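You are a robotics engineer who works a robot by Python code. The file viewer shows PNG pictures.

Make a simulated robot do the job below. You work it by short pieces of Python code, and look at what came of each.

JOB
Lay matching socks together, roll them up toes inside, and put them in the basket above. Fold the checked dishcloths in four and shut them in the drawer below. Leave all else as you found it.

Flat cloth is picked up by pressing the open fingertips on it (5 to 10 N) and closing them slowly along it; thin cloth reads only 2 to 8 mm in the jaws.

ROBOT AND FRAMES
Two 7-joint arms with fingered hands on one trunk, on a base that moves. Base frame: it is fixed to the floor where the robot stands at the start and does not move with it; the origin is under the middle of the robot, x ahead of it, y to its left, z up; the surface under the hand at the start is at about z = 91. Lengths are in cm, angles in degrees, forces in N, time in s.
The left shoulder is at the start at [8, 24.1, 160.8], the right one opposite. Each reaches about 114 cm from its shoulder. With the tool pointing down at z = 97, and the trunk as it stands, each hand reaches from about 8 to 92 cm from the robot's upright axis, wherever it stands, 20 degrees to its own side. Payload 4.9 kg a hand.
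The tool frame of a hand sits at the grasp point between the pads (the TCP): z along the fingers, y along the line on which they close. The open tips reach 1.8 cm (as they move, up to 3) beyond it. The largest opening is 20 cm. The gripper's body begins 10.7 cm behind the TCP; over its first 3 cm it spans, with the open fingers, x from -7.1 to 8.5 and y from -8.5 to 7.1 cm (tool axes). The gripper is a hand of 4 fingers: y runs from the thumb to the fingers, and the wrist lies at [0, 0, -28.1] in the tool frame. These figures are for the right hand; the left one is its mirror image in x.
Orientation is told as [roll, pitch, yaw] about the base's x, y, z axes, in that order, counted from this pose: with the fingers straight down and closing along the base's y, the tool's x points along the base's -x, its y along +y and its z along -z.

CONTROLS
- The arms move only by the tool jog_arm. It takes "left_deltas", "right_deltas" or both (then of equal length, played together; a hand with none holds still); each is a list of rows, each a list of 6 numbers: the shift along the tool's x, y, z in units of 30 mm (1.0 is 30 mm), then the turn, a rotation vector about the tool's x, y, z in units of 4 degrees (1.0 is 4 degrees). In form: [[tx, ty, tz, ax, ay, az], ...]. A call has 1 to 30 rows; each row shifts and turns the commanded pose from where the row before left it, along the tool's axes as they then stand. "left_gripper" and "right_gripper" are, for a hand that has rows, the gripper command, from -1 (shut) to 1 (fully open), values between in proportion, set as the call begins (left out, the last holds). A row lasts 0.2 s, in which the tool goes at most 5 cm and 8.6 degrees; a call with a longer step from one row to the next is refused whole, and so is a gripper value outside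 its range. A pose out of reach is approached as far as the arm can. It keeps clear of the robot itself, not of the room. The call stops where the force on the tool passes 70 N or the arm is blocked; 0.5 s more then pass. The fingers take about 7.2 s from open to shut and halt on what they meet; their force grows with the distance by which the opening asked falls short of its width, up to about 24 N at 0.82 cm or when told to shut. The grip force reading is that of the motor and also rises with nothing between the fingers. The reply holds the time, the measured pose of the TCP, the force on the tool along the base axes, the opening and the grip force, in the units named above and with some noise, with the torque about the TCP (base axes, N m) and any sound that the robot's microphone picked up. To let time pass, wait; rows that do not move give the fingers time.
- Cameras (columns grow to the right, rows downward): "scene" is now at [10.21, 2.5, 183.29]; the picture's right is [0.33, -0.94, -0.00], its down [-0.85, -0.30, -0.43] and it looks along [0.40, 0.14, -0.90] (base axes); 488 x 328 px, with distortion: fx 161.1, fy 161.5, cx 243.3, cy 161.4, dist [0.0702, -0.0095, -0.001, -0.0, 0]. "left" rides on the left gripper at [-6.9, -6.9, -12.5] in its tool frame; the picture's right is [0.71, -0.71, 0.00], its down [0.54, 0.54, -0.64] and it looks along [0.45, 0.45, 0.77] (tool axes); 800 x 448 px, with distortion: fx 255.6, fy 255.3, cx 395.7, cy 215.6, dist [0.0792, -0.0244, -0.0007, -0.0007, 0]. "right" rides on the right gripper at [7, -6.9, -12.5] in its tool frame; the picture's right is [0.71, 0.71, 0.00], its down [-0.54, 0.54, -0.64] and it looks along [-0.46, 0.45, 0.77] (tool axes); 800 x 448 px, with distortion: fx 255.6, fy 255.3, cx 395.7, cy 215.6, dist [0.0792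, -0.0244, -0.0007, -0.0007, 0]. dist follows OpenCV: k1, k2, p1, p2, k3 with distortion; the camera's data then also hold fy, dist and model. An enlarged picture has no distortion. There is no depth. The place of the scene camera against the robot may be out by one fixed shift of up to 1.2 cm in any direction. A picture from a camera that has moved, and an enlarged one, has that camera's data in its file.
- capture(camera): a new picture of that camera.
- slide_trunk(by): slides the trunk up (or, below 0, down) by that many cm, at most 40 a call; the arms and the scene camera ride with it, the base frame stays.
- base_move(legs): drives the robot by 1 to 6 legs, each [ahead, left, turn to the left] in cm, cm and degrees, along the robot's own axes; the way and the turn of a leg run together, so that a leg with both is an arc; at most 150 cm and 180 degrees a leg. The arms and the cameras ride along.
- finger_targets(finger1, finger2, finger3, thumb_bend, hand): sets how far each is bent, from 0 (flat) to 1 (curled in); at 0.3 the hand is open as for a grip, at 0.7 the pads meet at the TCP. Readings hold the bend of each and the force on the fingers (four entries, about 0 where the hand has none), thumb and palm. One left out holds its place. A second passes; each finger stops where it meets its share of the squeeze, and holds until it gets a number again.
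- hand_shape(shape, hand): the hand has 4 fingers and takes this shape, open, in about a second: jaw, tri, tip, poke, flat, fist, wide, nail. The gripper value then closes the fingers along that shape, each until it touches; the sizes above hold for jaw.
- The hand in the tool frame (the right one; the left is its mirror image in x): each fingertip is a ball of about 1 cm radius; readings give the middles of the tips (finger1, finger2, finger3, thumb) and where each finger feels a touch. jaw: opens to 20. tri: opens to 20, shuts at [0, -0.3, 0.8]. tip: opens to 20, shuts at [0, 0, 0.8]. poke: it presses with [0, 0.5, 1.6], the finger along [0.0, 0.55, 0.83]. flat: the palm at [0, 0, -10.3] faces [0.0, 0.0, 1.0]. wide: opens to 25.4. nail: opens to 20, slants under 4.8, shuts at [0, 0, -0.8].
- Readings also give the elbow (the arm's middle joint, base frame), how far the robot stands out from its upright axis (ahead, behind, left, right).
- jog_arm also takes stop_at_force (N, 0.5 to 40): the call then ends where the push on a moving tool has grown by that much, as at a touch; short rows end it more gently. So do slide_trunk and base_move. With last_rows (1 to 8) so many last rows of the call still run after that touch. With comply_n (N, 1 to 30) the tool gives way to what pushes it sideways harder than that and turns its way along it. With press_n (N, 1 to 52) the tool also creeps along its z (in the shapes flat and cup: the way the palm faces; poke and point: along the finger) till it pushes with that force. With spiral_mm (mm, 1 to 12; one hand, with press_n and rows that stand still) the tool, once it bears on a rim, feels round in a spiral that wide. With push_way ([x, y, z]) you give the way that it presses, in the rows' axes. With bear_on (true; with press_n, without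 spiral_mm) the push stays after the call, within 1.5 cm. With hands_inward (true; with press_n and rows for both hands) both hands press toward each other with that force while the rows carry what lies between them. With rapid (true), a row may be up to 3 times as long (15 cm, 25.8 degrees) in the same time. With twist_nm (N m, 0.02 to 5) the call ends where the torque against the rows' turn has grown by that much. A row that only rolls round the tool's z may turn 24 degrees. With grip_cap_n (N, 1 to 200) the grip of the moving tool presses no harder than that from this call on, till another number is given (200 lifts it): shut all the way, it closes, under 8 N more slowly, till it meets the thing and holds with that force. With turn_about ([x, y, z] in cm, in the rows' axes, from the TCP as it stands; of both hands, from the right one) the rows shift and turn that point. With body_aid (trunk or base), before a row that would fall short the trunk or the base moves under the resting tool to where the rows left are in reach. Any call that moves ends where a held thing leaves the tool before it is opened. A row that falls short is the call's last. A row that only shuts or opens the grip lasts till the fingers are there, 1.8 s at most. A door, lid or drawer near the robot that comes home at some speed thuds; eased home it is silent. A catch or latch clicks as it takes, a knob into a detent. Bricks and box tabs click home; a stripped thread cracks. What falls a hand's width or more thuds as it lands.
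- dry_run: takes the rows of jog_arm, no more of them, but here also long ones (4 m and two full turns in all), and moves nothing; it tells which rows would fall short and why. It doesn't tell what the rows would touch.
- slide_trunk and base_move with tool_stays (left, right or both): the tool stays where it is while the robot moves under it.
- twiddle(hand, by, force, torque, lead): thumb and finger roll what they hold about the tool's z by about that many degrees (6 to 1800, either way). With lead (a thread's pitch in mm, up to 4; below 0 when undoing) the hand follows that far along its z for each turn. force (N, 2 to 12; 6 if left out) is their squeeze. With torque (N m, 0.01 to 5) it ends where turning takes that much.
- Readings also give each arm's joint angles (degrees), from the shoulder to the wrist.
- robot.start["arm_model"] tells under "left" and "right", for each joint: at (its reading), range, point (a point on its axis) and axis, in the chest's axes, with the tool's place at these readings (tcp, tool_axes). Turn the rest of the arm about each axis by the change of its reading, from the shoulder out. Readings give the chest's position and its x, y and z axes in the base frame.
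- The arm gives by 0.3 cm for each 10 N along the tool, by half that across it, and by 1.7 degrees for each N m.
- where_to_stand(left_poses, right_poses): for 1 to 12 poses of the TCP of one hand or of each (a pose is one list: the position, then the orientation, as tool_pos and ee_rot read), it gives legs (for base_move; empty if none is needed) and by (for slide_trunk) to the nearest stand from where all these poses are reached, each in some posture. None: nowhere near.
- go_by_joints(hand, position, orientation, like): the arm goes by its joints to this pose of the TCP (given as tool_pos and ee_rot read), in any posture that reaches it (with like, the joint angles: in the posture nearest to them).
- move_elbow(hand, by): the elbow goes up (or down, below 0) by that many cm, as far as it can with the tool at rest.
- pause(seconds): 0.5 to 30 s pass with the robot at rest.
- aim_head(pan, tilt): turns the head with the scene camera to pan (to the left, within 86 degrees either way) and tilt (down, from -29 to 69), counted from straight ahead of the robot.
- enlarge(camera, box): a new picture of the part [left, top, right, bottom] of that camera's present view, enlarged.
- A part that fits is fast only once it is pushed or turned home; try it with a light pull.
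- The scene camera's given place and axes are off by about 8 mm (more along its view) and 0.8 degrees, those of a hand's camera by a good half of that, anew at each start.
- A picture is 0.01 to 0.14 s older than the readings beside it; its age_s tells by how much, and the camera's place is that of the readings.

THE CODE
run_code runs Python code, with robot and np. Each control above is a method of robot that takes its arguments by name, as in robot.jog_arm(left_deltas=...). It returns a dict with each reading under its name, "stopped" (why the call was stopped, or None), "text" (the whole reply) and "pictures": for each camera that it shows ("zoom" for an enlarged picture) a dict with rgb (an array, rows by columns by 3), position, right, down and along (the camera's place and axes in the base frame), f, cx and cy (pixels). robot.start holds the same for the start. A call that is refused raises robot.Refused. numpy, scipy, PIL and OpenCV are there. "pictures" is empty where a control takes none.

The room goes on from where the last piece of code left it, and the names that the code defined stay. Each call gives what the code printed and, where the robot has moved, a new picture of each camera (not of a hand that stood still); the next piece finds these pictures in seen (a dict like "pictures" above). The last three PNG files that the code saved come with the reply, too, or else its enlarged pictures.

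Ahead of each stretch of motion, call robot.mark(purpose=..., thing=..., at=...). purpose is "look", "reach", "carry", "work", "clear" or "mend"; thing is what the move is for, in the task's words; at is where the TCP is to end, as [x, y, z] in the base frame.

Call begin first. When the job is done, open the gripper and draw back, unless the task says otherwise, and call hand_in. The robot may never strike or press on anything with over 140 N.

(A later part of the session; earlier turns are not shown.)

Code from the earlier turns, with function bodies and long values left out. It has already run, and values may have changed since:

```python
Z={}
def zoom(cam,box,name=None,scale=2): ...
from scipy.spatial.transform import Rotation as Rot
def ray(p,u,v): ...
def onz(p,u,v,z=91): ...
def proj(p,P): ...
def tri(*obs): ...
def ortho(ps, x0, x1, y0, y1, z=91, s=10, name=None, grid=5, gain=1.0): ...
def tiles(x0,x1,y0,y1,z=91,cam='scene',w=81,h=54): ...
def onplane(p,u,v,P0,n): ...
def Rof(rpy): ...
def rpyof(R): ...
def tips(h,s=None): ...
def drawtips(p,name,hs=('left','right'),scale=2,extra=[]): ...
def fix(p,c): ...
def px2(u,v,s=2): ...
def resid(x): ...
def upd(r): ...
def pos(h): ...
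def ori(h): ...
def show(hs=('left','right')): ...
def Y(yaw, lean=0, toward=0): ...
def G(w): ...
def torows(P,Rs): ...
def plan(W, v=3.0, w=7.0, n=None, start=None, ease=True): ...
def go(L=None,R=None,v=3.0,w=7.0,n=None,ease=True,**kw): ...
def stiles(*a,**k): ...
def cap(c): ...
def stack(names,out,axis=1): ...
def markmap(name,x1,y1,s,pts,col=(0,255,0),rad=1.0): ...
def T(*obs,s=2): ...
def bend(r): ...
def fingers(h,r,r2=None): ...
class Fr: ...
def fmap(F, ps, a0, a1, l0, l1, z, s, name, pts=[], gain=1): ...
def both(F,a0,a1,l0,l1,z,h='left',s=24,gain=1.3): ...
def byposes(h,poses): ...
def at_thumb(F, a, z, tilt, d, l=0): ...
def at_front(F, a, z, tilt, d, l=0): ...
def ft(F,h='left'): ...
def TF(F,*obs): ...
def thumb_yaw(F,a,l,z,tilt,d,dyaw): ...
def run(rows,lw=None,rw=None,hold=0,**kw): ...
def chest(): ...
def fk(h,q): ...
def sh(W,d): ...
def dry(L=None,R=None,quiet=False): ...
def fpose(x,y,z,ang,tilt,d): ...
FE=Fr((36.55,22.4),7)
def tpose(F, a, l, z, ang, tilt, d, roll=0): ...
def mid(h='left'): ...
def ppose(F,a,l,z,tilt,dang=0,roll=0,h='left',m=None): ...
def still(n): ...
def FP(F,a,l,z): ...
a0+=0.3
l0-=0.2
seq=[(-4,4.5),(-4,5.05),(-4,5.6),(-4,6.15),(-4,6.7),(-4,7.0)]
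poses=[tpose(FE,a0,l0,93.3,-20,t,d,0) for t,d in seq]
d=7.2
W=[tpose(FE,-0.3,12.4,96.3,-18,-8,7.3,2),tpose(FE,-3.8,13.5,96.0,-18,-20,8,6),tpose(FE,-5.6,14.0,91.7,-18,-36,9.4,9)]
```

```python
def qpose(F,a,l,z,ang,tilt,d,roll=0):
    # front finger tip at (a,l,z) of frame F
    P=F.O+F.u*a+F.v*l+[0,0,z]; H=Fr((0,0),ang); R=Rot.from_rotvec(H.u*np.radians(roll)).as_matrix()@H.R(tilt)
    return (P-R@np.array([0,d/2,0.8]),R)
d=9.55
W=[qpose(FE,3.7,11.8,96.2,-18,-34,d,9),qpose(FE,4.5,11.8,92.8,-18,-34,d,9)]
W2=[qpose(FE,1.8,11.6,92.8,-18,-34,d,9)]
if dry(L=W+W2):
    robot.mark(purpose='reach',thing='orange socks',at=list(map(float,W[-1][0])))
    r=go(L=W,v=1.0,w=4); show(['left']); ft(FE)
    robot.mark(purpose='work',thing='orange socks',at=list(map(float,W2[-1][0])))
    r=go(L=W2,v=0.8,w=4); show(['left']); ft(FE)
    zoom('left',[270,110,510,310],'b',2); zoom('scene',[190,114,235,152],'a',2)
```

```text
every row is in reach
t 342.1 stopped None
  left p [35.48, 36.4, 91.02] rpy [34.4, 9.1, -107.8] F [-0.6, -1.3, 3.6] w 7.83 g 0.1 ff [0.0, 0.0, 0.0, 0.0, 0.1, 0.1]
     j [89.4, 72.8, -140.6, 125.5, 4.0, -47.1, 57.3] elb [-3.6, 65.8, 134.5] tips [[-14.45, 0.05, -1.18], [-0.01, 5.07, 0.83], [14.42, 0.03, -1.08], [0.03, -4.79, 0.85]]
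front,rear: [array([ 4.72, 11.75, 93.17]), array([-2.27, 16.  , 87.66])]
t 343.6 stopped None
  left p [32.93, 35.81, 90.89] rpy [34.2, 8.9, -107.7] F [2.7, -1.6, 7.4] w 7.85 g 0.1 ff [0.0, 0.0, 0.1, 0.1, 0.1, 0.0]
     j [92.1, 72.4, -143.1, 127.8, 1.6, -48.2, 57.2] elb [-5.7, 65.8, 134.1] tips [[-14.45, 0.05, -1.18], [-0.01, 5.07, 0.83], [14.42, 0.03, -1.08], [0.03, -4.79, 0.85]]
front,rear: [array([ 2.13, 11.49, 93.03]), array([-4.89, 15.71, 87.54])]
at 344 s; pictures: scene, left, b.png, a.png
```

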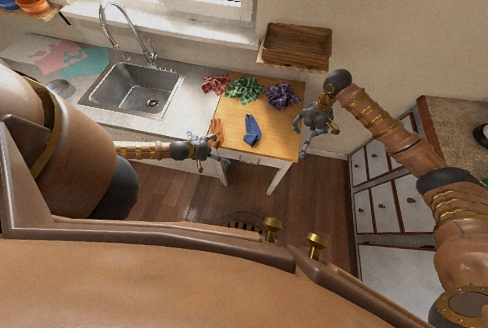

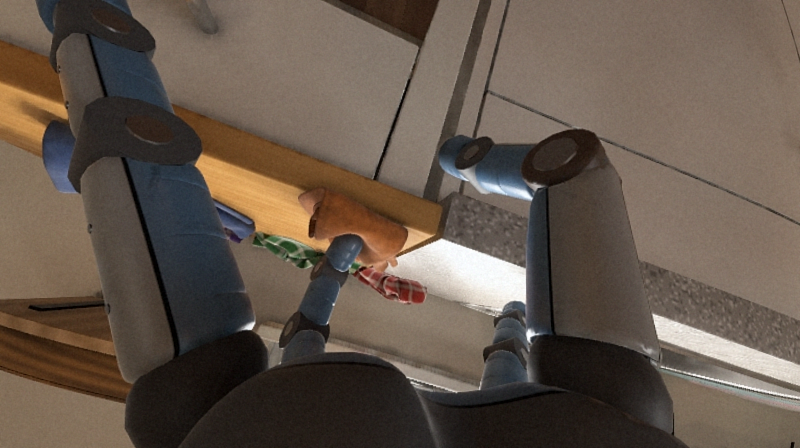

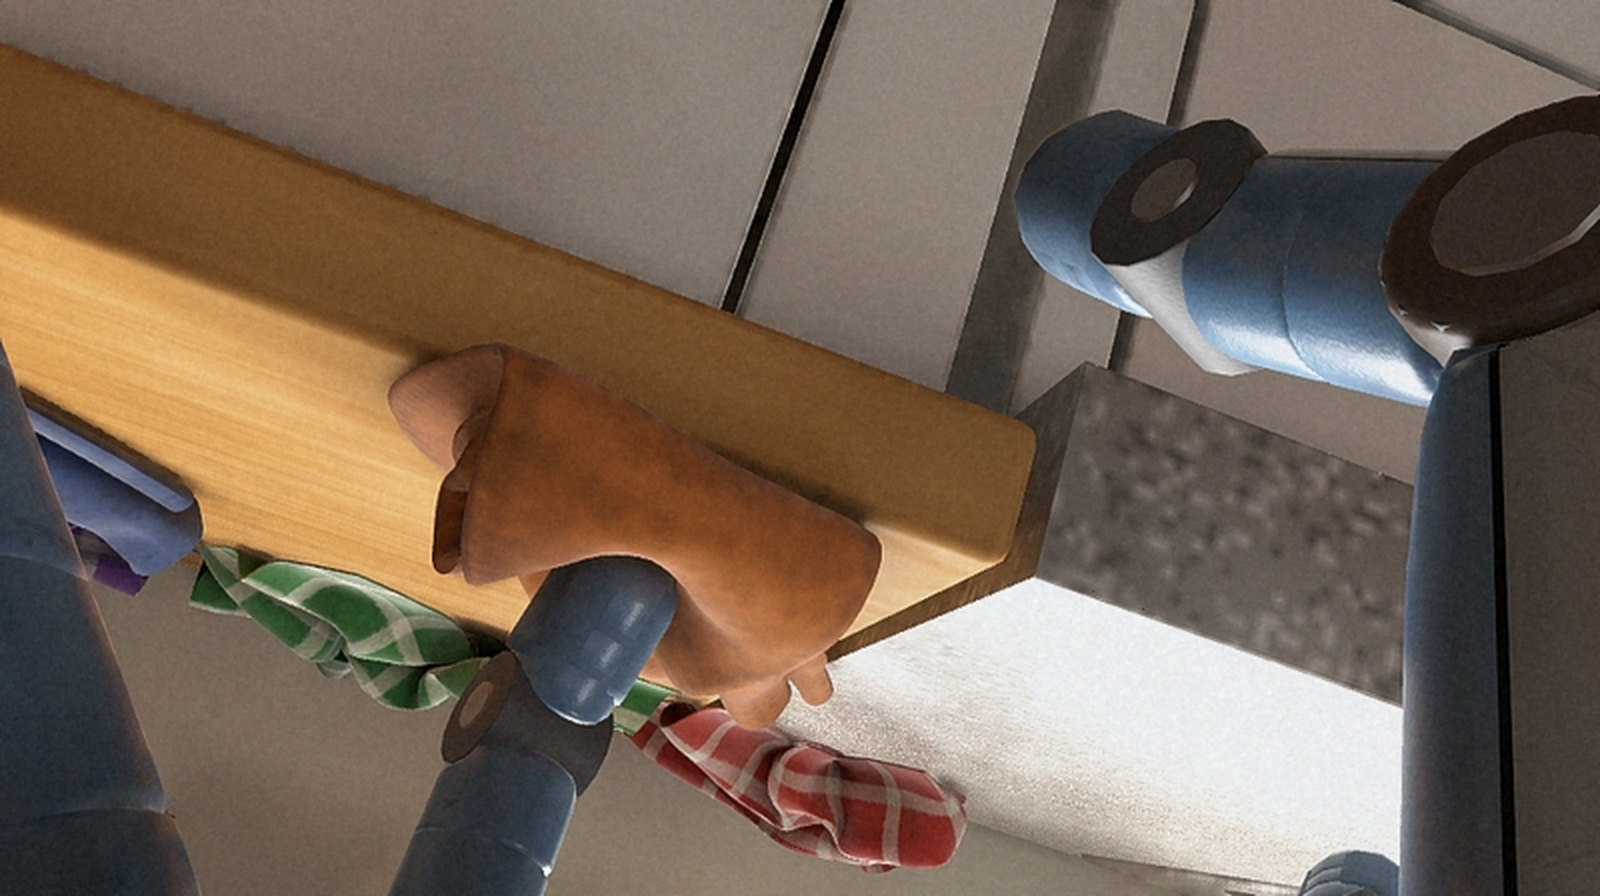

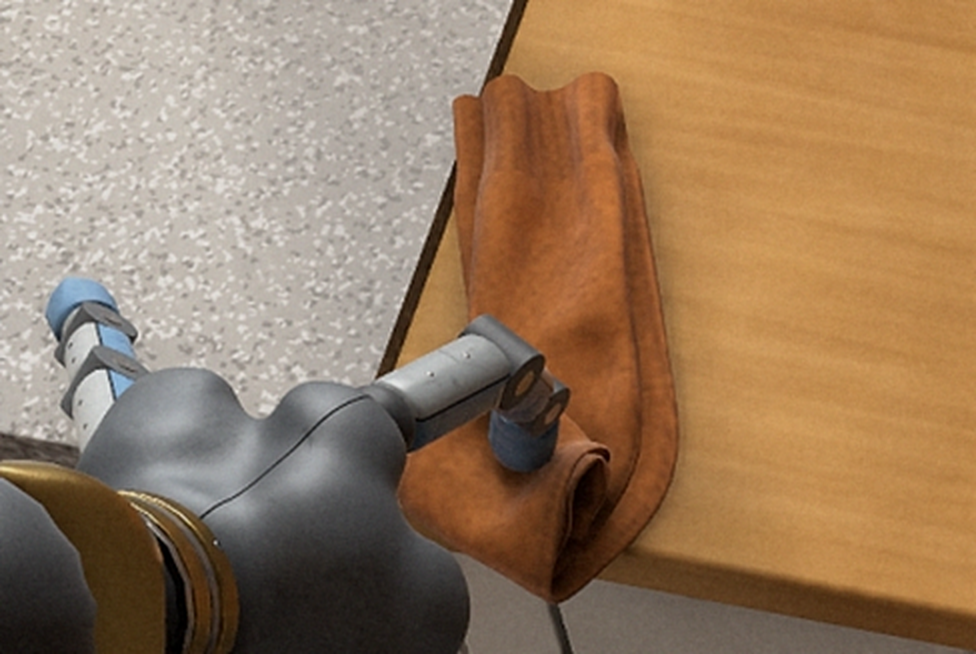

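```python
print('rear right',TF(FE,('b',503,347),('a',553,600)), 'rear left',TF(FE,('b',880,545),('a',398,495)))
seq=[(9.25,34,1.9),(8.7,33,1.75),(8.15,33,1.6),(7.6,33,1.6),(7.05,34,1.6),(6.5,35,1.6),(5.95,37,1.6),(5.4,38,1.6),(4.85,38,1.6),(4.3,35,1.6),(3.8,28,1.7),(3.4,20,1.8),(3.2,12,1.95),(3.1,5,2.1)]
poses=[qpose(FE,a,11.5,92.9+0.02*i,-18+max(0,i-5)*1.2,-t,d,9-i*0.5) for i,(d,t,a) in enumerate(seq)]
for (p,R),(d,t,a) in zip(poses,seq):
    th=FE.of(p+R@np.array([0,-d/2,0.8])); print(th, round(float(np.hypot(min(th[0],0),max(th[2]-91.2,0))),2))
ok=dry(L=poses[1::2])
```

```text
rear right (array([-2.43,  9.29, 91.28]), [0.19, 0.19]) rear left (array([ 0.14, 15.28, 91.46]), [0.11, 0.11])
[-4.71 15.47 87.79] 4.71
[-4.57 15.22 88.23] 4.57
[-4.33 14.95 88.54] 4.33
[-3.95 14.68 88.86] 3.95
[-3.49 14.41 89.07] 3.49
[-3.05 14.13 89.3 ] 3.05
[-2.6  13.76 89.46] 2.6
[-2.21 13.43 89.73] 2.21
[-1.86 13.14 90.09] 1.86
[-1.64 12.9  90.62] 1.64
[-1.43 12.71 91.32] 1.44
[-1.22 12.54 91.96] 1.44
[-1.04 12.43 92.48] 1.65
[-0.87 12.33 92.89] 1.9
every row is in reach
at 344 s; pictures: scene
```

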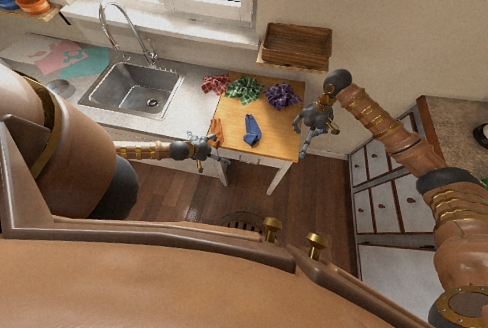

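```python
d=9.8
W=[qpose(FE,0.9,11.4,92.85,-18,-34,d,9)]
robot.mark(purpose='work',thing='orange socks',at=list(map(float,W[-1][0])))
r=go(L=W,n=3); ft(FE)
W=[qpose(FE,1.2,11.2,95.9,-18,-39,d,9),tpose(FE,-1.2,12.8,89.5,-16,-40,d,9)]
seq=[(-1.15,89.8,-40,9.3),(-1.15,90.1,-41,8.75),(-1.15,90.5,-41,8.2),(-1.15,90.9,-41,7.65),(-1.15,91.3,-41,7.1),(-1.1,91.75,-40,6.55),(-.95,92.15,-38,6.0),(-.7,92.45,-35,5.45),(-.4,92.65,-30,4.9),(-.1,92.7,-23,4.35),(0.15,92.7,-16,3.9),(0.3,92.7,-11,3.7)]
poses=[tpose(FE,a,12.8,z,-16+0.25*i,t,d,9-i*0.5) for i,(a,z,t,d) in enumerate(seq)]
if dry(L=W+poses[2::3]):
    robot.mark(purpose='reach',thing='orange socks',at=list(map(float,poses[-1][0])))
    r=go(L=W,v=1.5,w=4)
    zoom('left',[270,110,510,310],'c',2)
    if not r['bad']:
        r=run(byposes('left',poses),lw=1.8,grip_cap_n=8)
        show(['left']); ft(FE)
        zoom('left',[290,90,510,290],'b',2); zoom('scene',[190,114,235,152],'a',2)
```

```text
front,rear: [array([ 0.97, 11.34, 93.03]), array([-5.87, 15.53, 87.54])]
every row is in reach
t 350.5 stopped None
  left p [37.11, 34.71, 93.86] rpy [11.5, 4.0, -102.9] F [-1.0, -1.1, 0.8] w 1.98 g 0.1 ff [0.0, 0.1, 0.0, 0.0, 0.1, 0.0]
     j [70.5, 81.9, -129.0, 122.9, 45.9, -59.7, 55.8] elb [11.0, 64.4, 141.8] tips [[-14.63, 0.01, -1.33], [-0.03, 1.62, 0.66], [14.31, -0.06, -1.15], [0.0, -2.06, 0.79]]
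front,rear: [array([ 3.67, 11.56, 93.53]), array([ 0.33, 12.86, 92.68])]
at 351 s; pictures: scene, left, c.png, b.png, a.png
```

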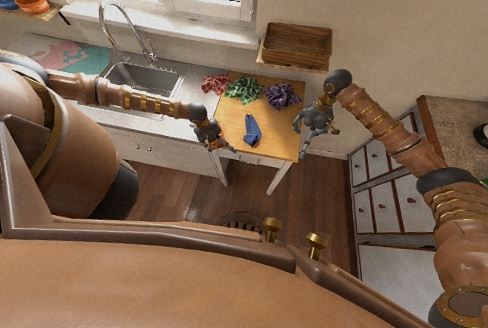

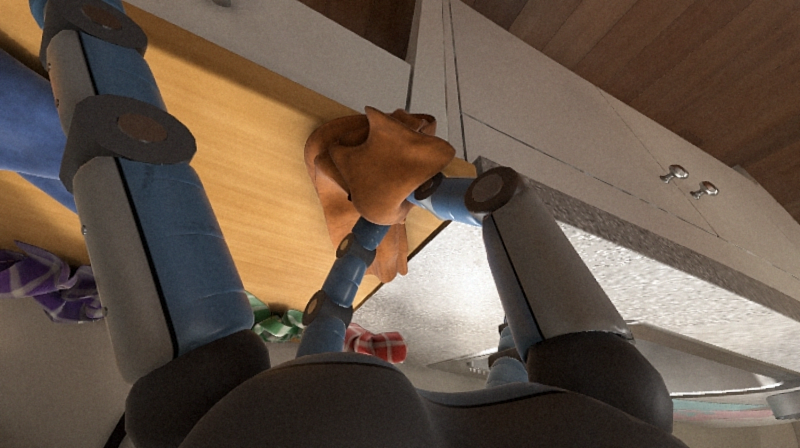

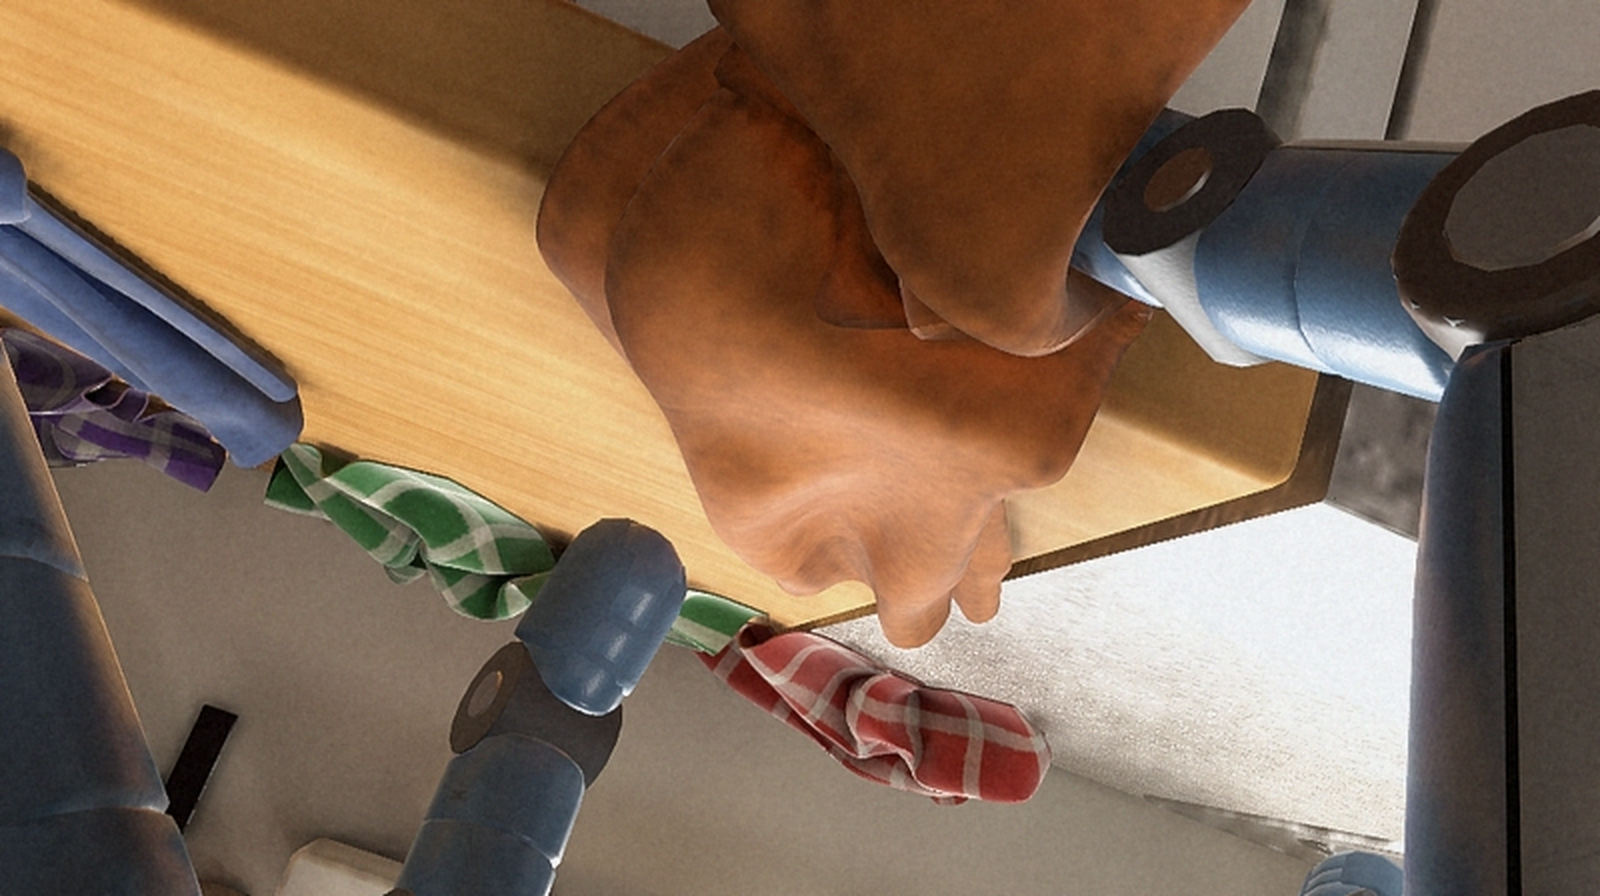

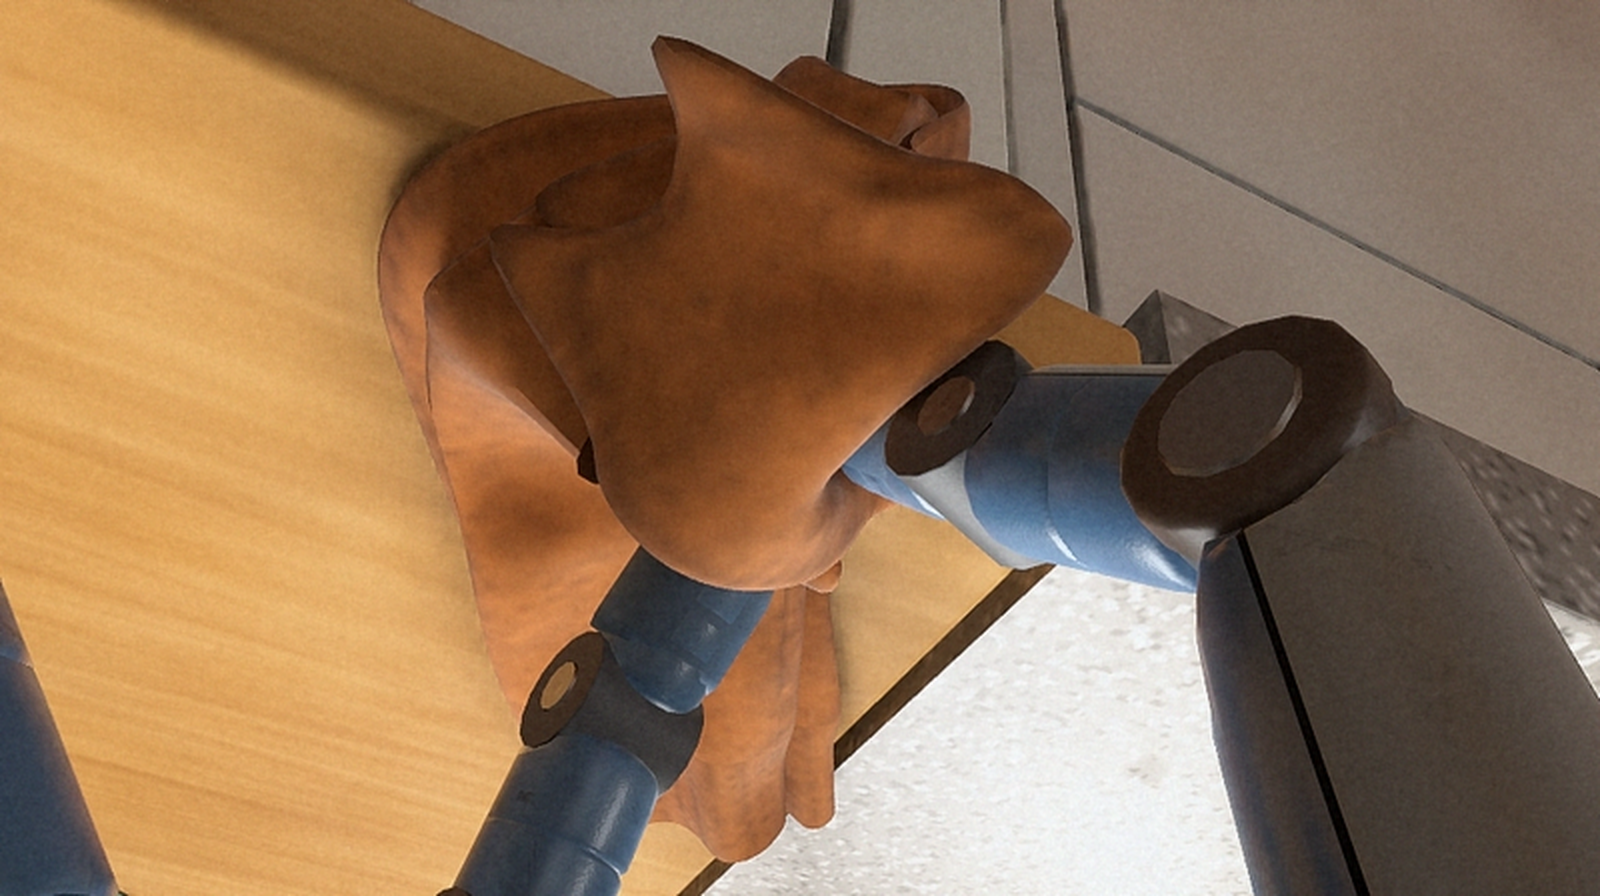

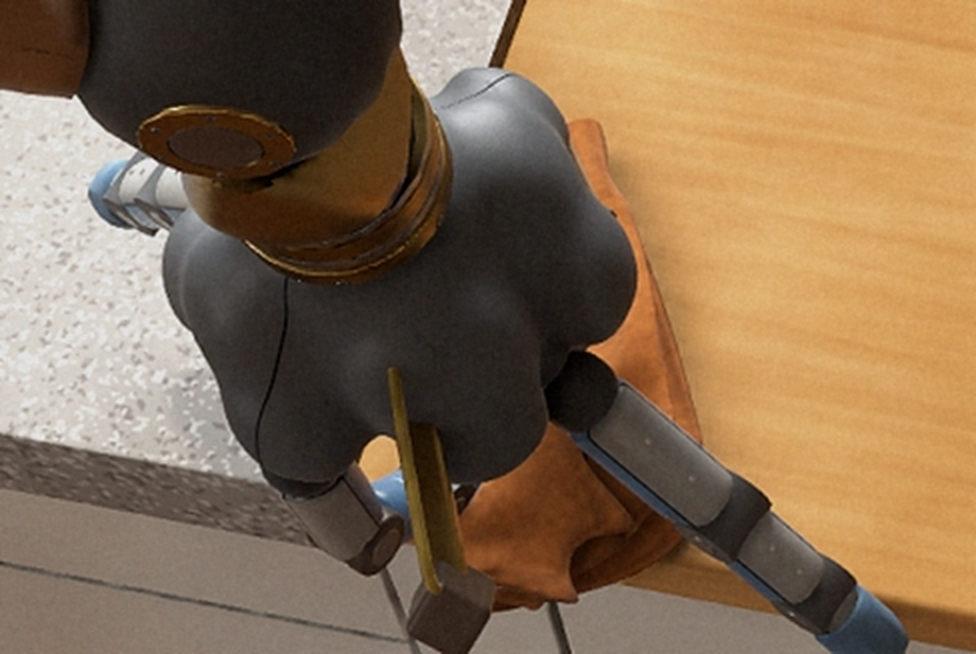

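```python
print('L right horn',TF(FE,('b',660,45),('a',577,600)))
print('L left horn',TF(FE,('b',495,235),('a',632,525)))
print('notch',TF(FE,('b',665,215),('a',572,555)))
print('heel',TF(FE,('b',385,220),('a',700,470)))
zoom('left',[320,110,480,250],'b',2); zoom('scene',[205,135,225,155],'a',2)
pr=cap('right'); print(proj(pr,FP(FE,0,12,93)))
```

```text
L right horn (array([-1.89,  8.51, 90.62]), [0.08, 0.08])
L left horn (array([ 0.7 ,  7.29, 91.8 ]), [0.21, 0.21])
notch (array([-0.58,  9.08, 91.59]), [0.34, 0.34])
heel (array([ 3.93,  5.82, 89.43]), [0.42, 0.42])
[704.22 281.55]
at 351 s; pictures: b.png, a.png
```

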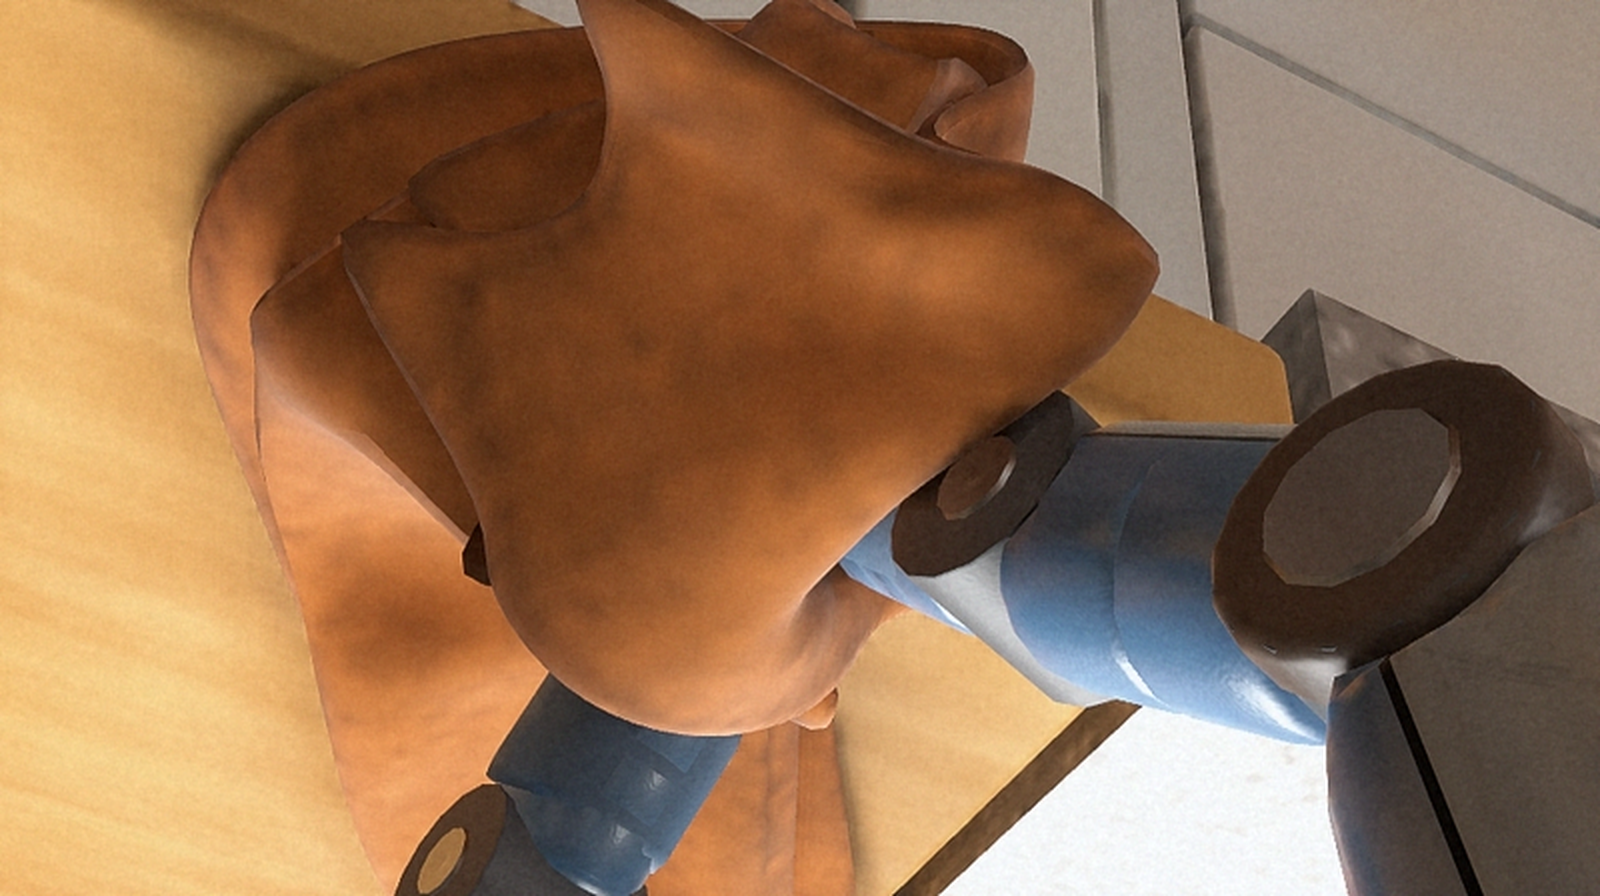

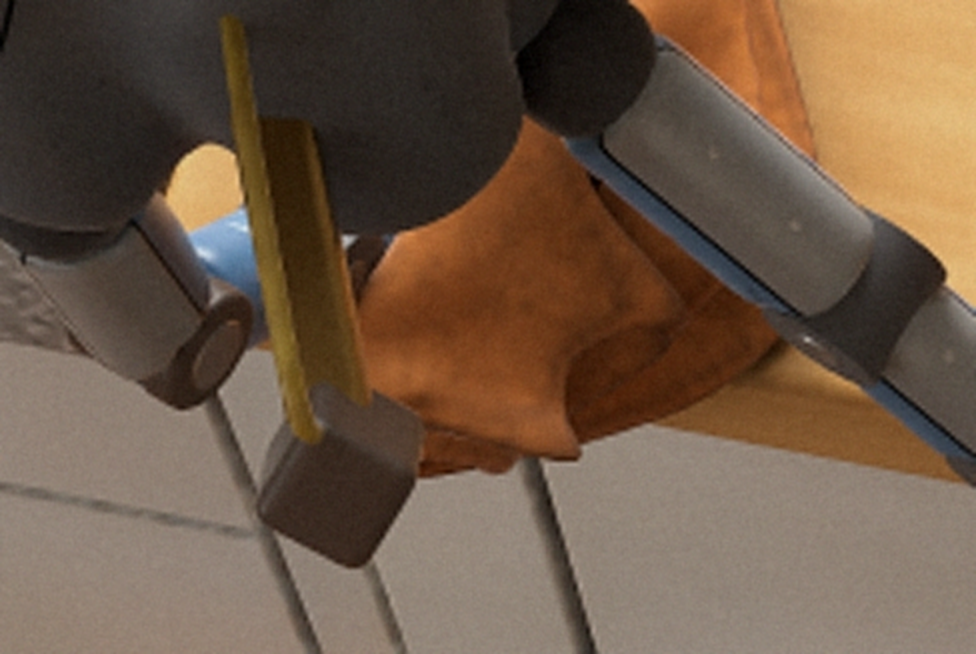

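```python
d=3.7
W=[qpose(FE,3.7,11.55,92.5,-13,2,d,3)]
W2=[qpose(FE,7.2,12.2,92.5,-13,2,d,3)]
robot.mark(purpose='mend',thing='orange socks',at=list(map(float,W2[-1][0])))
r=go(L=W,n=3); show(['left']); ft(FE)
r=go(L=W2,v=0.8); show(['left']); ft(FE)
zoom('left',[290,90,510,290],'b',2); zoom('scene',[195,114,240,152],'a',2)
```

```text
t 352.1 stopped None
  left p [36.94, 34.7, 93.38] rpy [-2.3, 2.9, -103.3] F [0.6, -1.2, 3.2] w 1.9 g 0.1 ff [0.1, 0.0, 0.0, 0.0, 0.0, 0.0]
     j [62.2, 84.1, -126.9, 114.8, 66.1, -63.7, 47.9] elb [16.9, 61.7, 143.7] tips [[-14.63, 0.01, -1.33], [-0.06, 1.91, 0.82], [14.6, 0.12, -1.3], [0.05, -1.85, 0.77]]
front,rear: [array([ 3.64, 11.5 , 92.48]), array([ 0.15, 12.89, 92.69])]
t 353.9 stopped None
  left p [40.44, 35.73, 93.36] rpy [-2.0, 3.1, -103.3] F [-1.0, -0.3, 2.8] w 1.82 g 0.0 ff [0.1, 0.0, 0.0, 0.0, 0.0, 0.0]
     j [60.7, 83.8, -125.0, 109.7, 68.9, -63.5, 43.7] elb [17.9, 61.0, 143.5] tips [[-14.63, 0.01, -1.33], [0.02, 1.83, 0.78], [14.6, 0.12, -1.3], [0.05, -1.85, 0.77]]
front,rear: [array([ 7.2 , 12.19, 92.52]), array([ 3.76, 13.49, 92.66])]
at 354 s; pictures: scene, left, b.png, a.png
```

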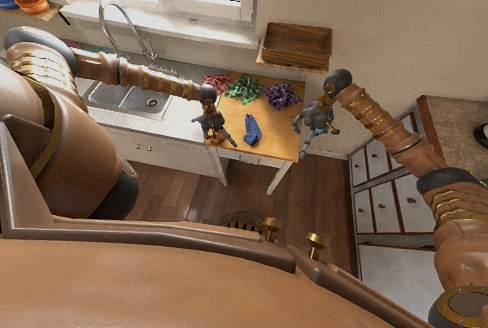

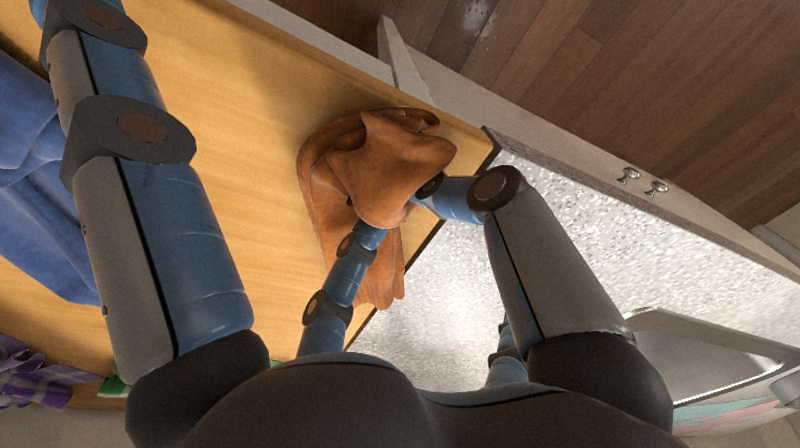

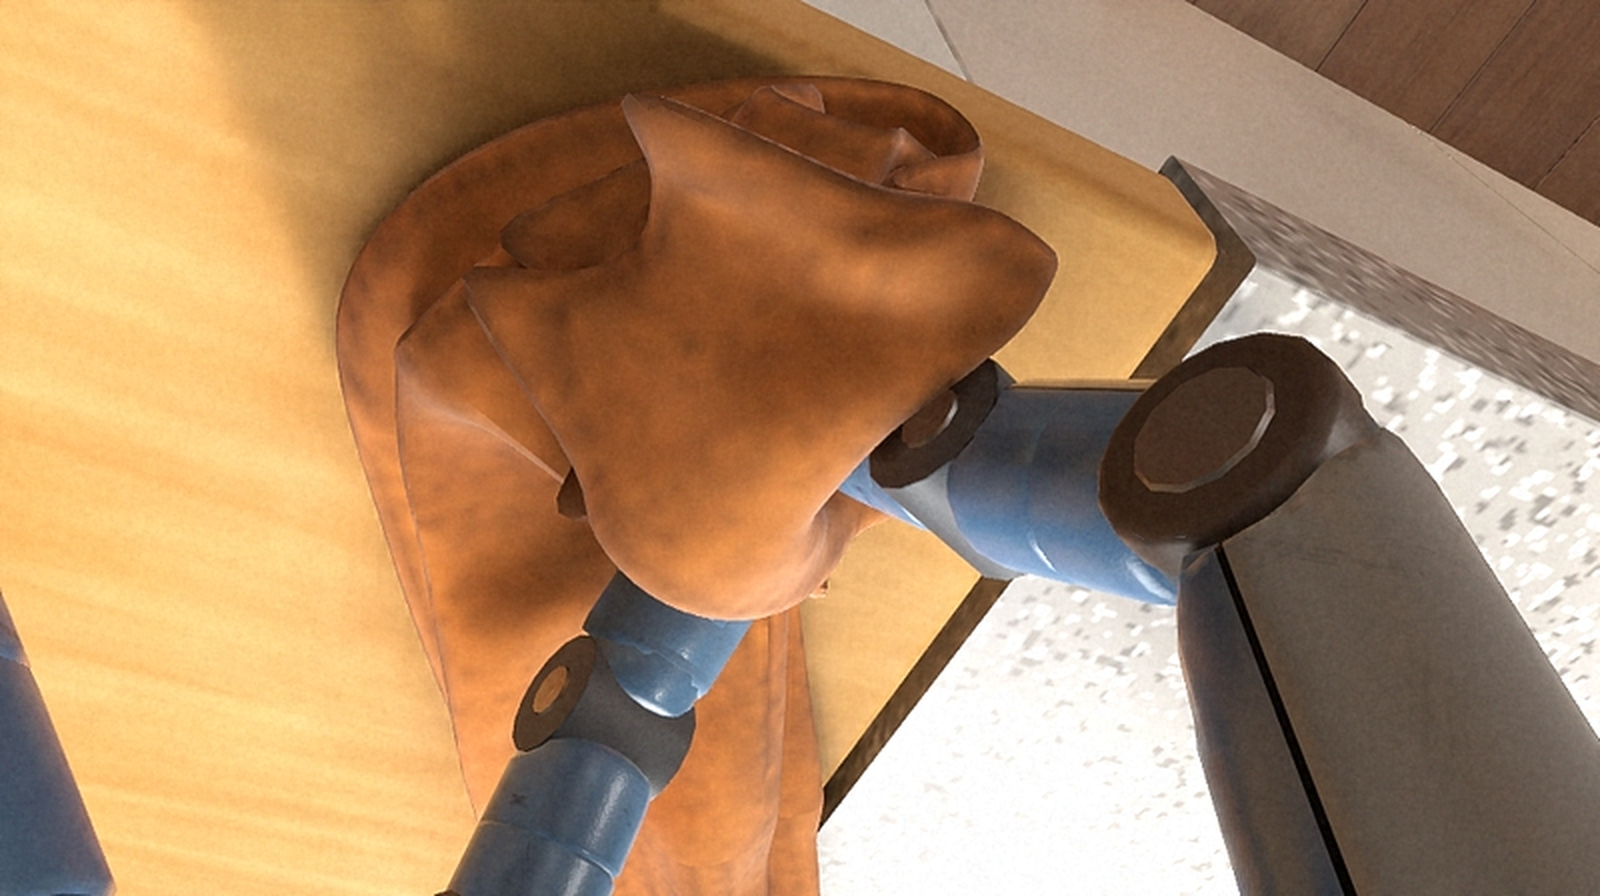

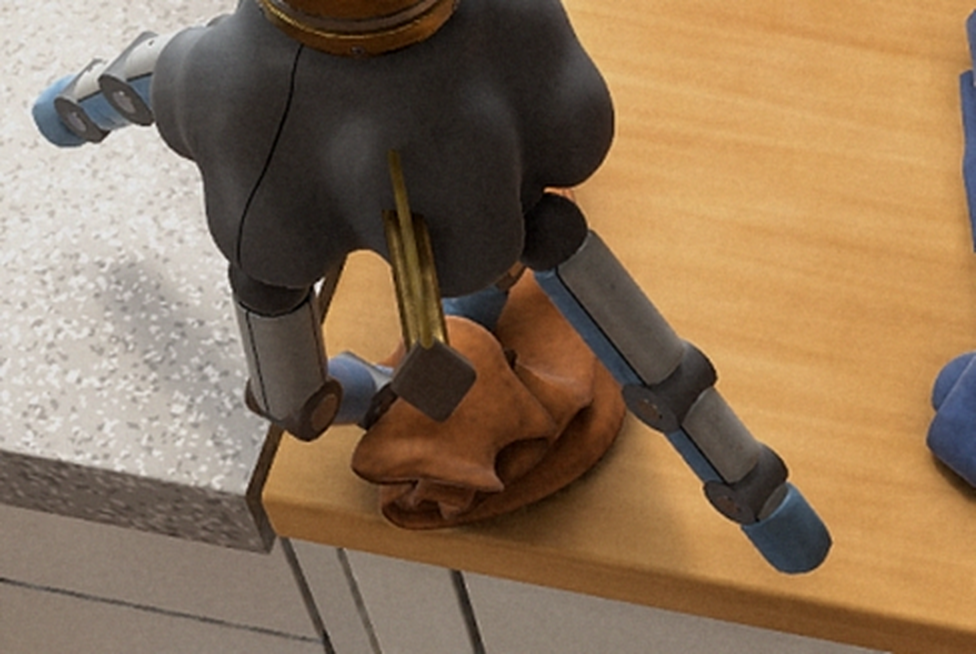

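```python
seq=[4.2,4.75,5.3,5.85,6.4,6.95,7.5,8.05,8.6,9.0]
poses=[qpose(FE,7.2,12.2,92.5,-13-i*1.2,2+0.1*i,d,3) for i,d in enumerate(seq)]
robot.mark(purpose='mend',thing='orange socks',at=list(map(float,poses[-1][0])))
r=run(byposes('left',poses),lw=7.1); show(['left']); ft(FE)
zoom('left',[290,90,510,290],'b',2); zoom('scene',[195,114,240,152],'a',2); both(FE,-6,24,4,26,92.5,s=22)
```

```text
t 356.3 stopped None
  left p [38.21, 37.09, 93.52] rpy [-3.0, 2.9, -113.5] F [-0.3, -1.0, 1.2] w 7.2 g 0.0 ff [0.0, 0.0, 0.0, 0.0, 0.0, 0.0]
     j [62.2, 86.0, -127.5, 112.5, 68.3, -61.7, 34.9] elb [17.0, 61.9, 145.1] tips [[-14.63, 0.01, -1.33], [0.07, 4.49, 0.84], [14.6, 0.12, -1.3], [-0.03, -4.48, 0.75]]
front,rear: [array([ 7.33, 12.23, 92.45]), array([-0.45, 16.67, 93.  ])]
at 356 s; pictures: scene, left, b.png, a.png, o.png
```

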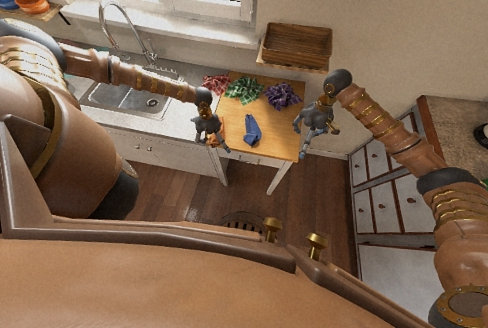

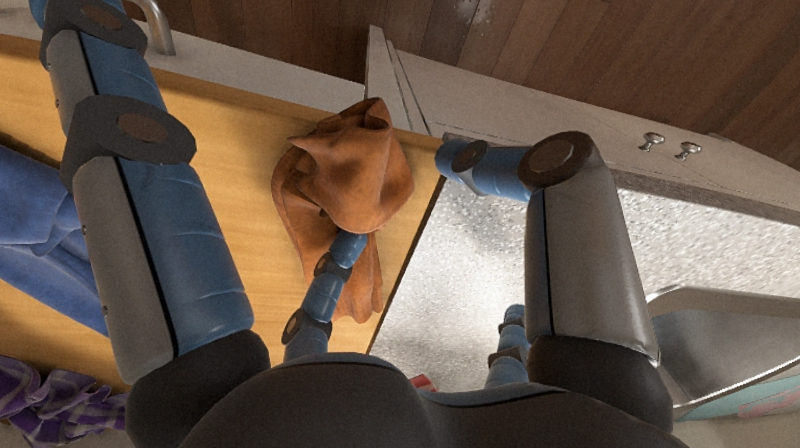

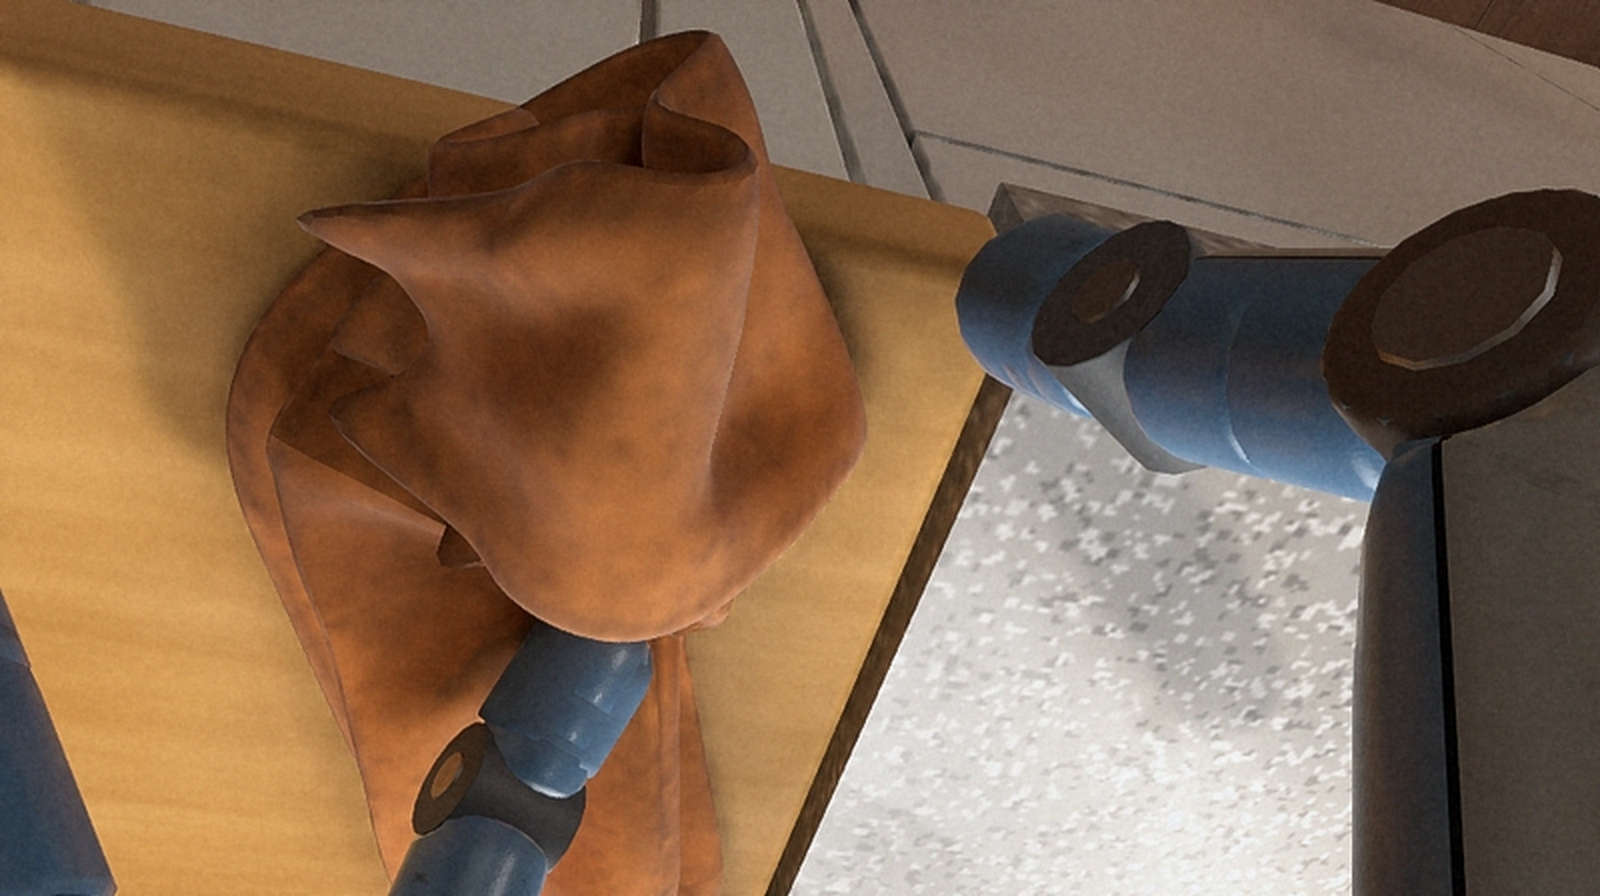

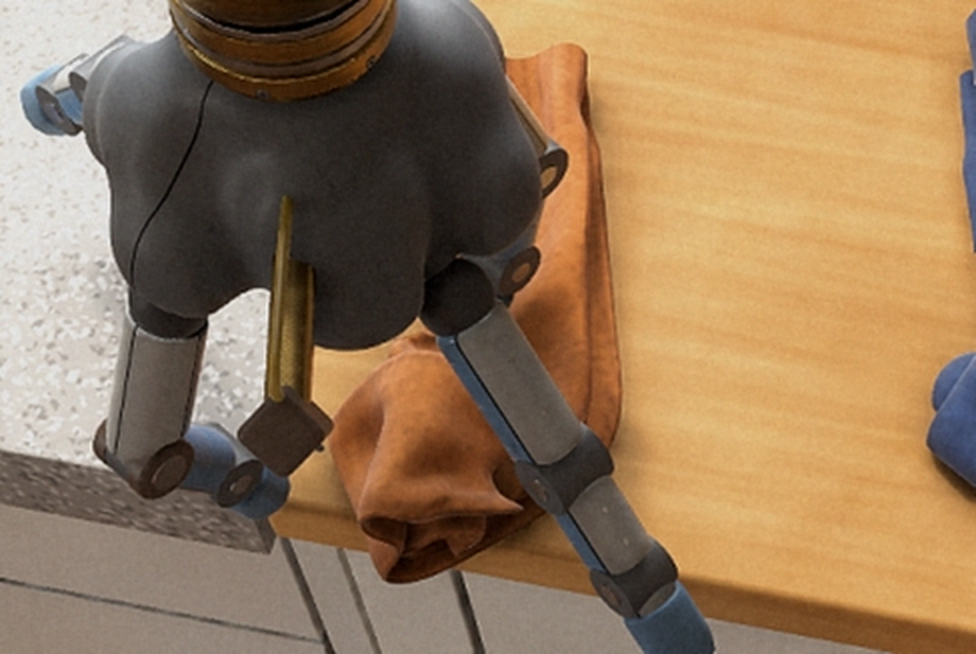

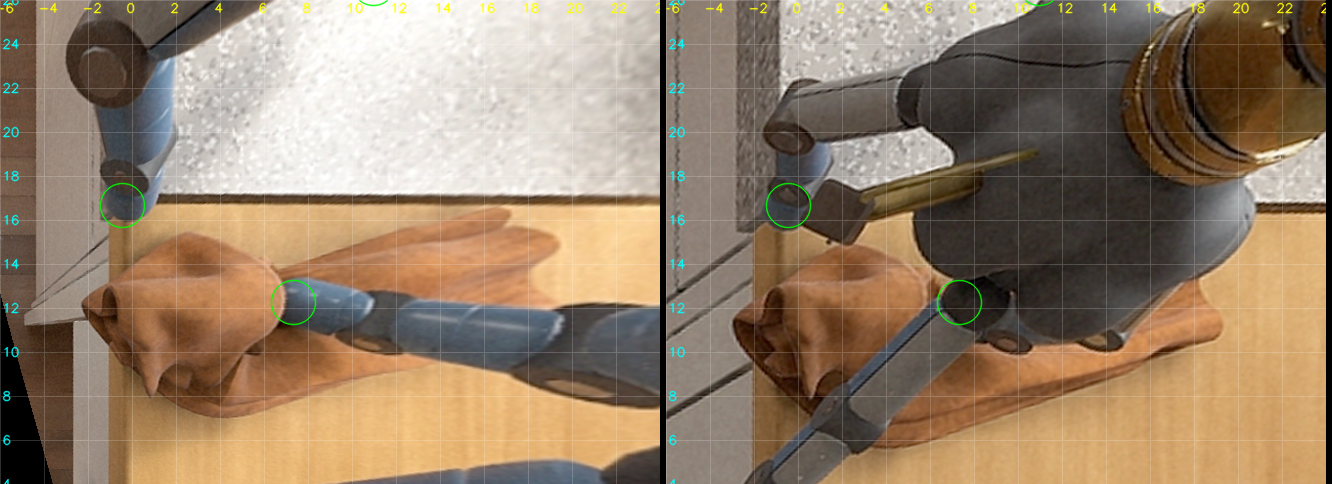

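```python
print('L right horn',TF(FE,('b',300,218),('a',522,508)))
print('notch',TF(FE,('b',428,335),('a',492,478)))
print('rear right',TF(FE,('b',712,33),('a',385,580)))
print('rear left',TF(FE,('b',865,440),('a',330,425)))
print('pleat top',TF(FE,('b',755,165),('a',360,520)))
print('dome',TF(FE,('b',620,640),('a',440,350)))
print('U tip',TF(FE,('b',432,150),('a',455,555)))
for nm,(u,v) in dict(lhorn=(333,410),ushoulder=(272,437),u2=(335,348)).items():
    for z in (92.3,93.3): print(nm,z,FE.of(onz(Z['b'],u/2,v/2,z)))
```

```text
L right horn (array([ 0.82,  7.93, 92.3 ]), [0.12, 0.12])
notch (array([ 2.19,  9.41, 91.79]), [0.29, 0.29])
rear right (array([-1.49, 12.46, 89.57]), [0.03, 0.03])
rear left (array([ 4.72, 16.57, 88.59]), [0.22, 0.22])
pleat top (array([-0.79, 13.06, 92.13]), [0.04, 0.04])
dome (array([ 5.79, 12.32, 93.27]), [0.44, 0.44])
U tip (array([-0.84,  9.52, 92.33]), [0.58, 0.58])
lhorn 92.3 [ 3.63  8.33 92.3 ]
lhorn 93.3 [ 2.94  8.53 93.3 ]
ushoulder 92.3 [ 4.24  7.55 92.3 ]
ushoulder 93.3 [ 3.5   7.81 93.3 ]
u2 92.3 [ 2.67  8.34 92.3 ]
u2 93.3 [ 2.05  8.54 93.3 ]
at 356 s; pictures: none, as the robot has not moved
```

```python
d=9.05
W=[qpose(FE,6.0,12.1,92.35,-23,3,d,3)]
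robot.mark(purpose='mend',thing='orange socks',at=list(map(float,W[-1][0])))
r=go(L=W,n=3); show(['left']); ft(FE)
W=[qpose(FE,6.4,11.9,95.3,-22,-6,d,5),tpose(FE,-4.6,16.0,92.3,-20,-26,9.3,8),tpose(FE,-5.0,15.0,89.3,-18,-38,9.8,10)]
if dry(L=W+[tpose(FE,-1.2,13,87.3,-18,-43,10,10)]):
    robot.mark(purpose='mend',thing='orange socks',at=list(map(float,W[-1][0])))
    r=go(L=W,v=1.6,w=5,lw=8.1)
    show(['left']); ft(FE)
    zoom('left',[270,110,510,310],'b',2); zoom('scene',[190,117,235,155],'a',2)
```

```text
t 357.5 stopped None
  left p [36.97, 36.88, 93.44] rpy [-2.5, 2.9, -112.9] F [1.7, -1.5, 5.1] w 7.28 g 0.2 ff [0.0, 0.0, 0.1, 0.0, 0.0, 0.0]
     j [63.4, 85.7, -128.1, 114.4, 66.4, -61.7, 36.8] elb [16.2, 62.3, 144.9] tips [[-14.63, 0.01, -1.33], [0.07, 4.63, 0.86], [14.6, 0.12, -1.3], [-0.03, -4.48, 0.75]]
front,rear: [array([ 6.22, 12.14, 92.38]), array([-1.73, 16.57, 92.89])]
every row is in reach
t 360.1 stopped None
  left p [32.62, 35.04, 92.8] rpy [37.6, 10.1, -108.4] F [-0.2, -1.3, 0.6] w 8.25 g 0.0 ff [0.0, 0.1, 0.0, 0.1, 0.0, 0.0]
     j [97.3, 70.6, -143.3, 130.4, -2.0, -47.9, 53.2] elb [-9.4, 65.2, 132.8] tips [[-14.63, 0.01, -1.33], [-0.03, 4.98, 0.8], [14.6, 0.12, -1.3], [0.05, -5.09, 0.77]]
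front,rear: [array([ 1.45, 10.72, 95.16]), array([-5.28, 15.19, 89.15])]
at 360 s; pictures: scene, left, b.png, a.png
```

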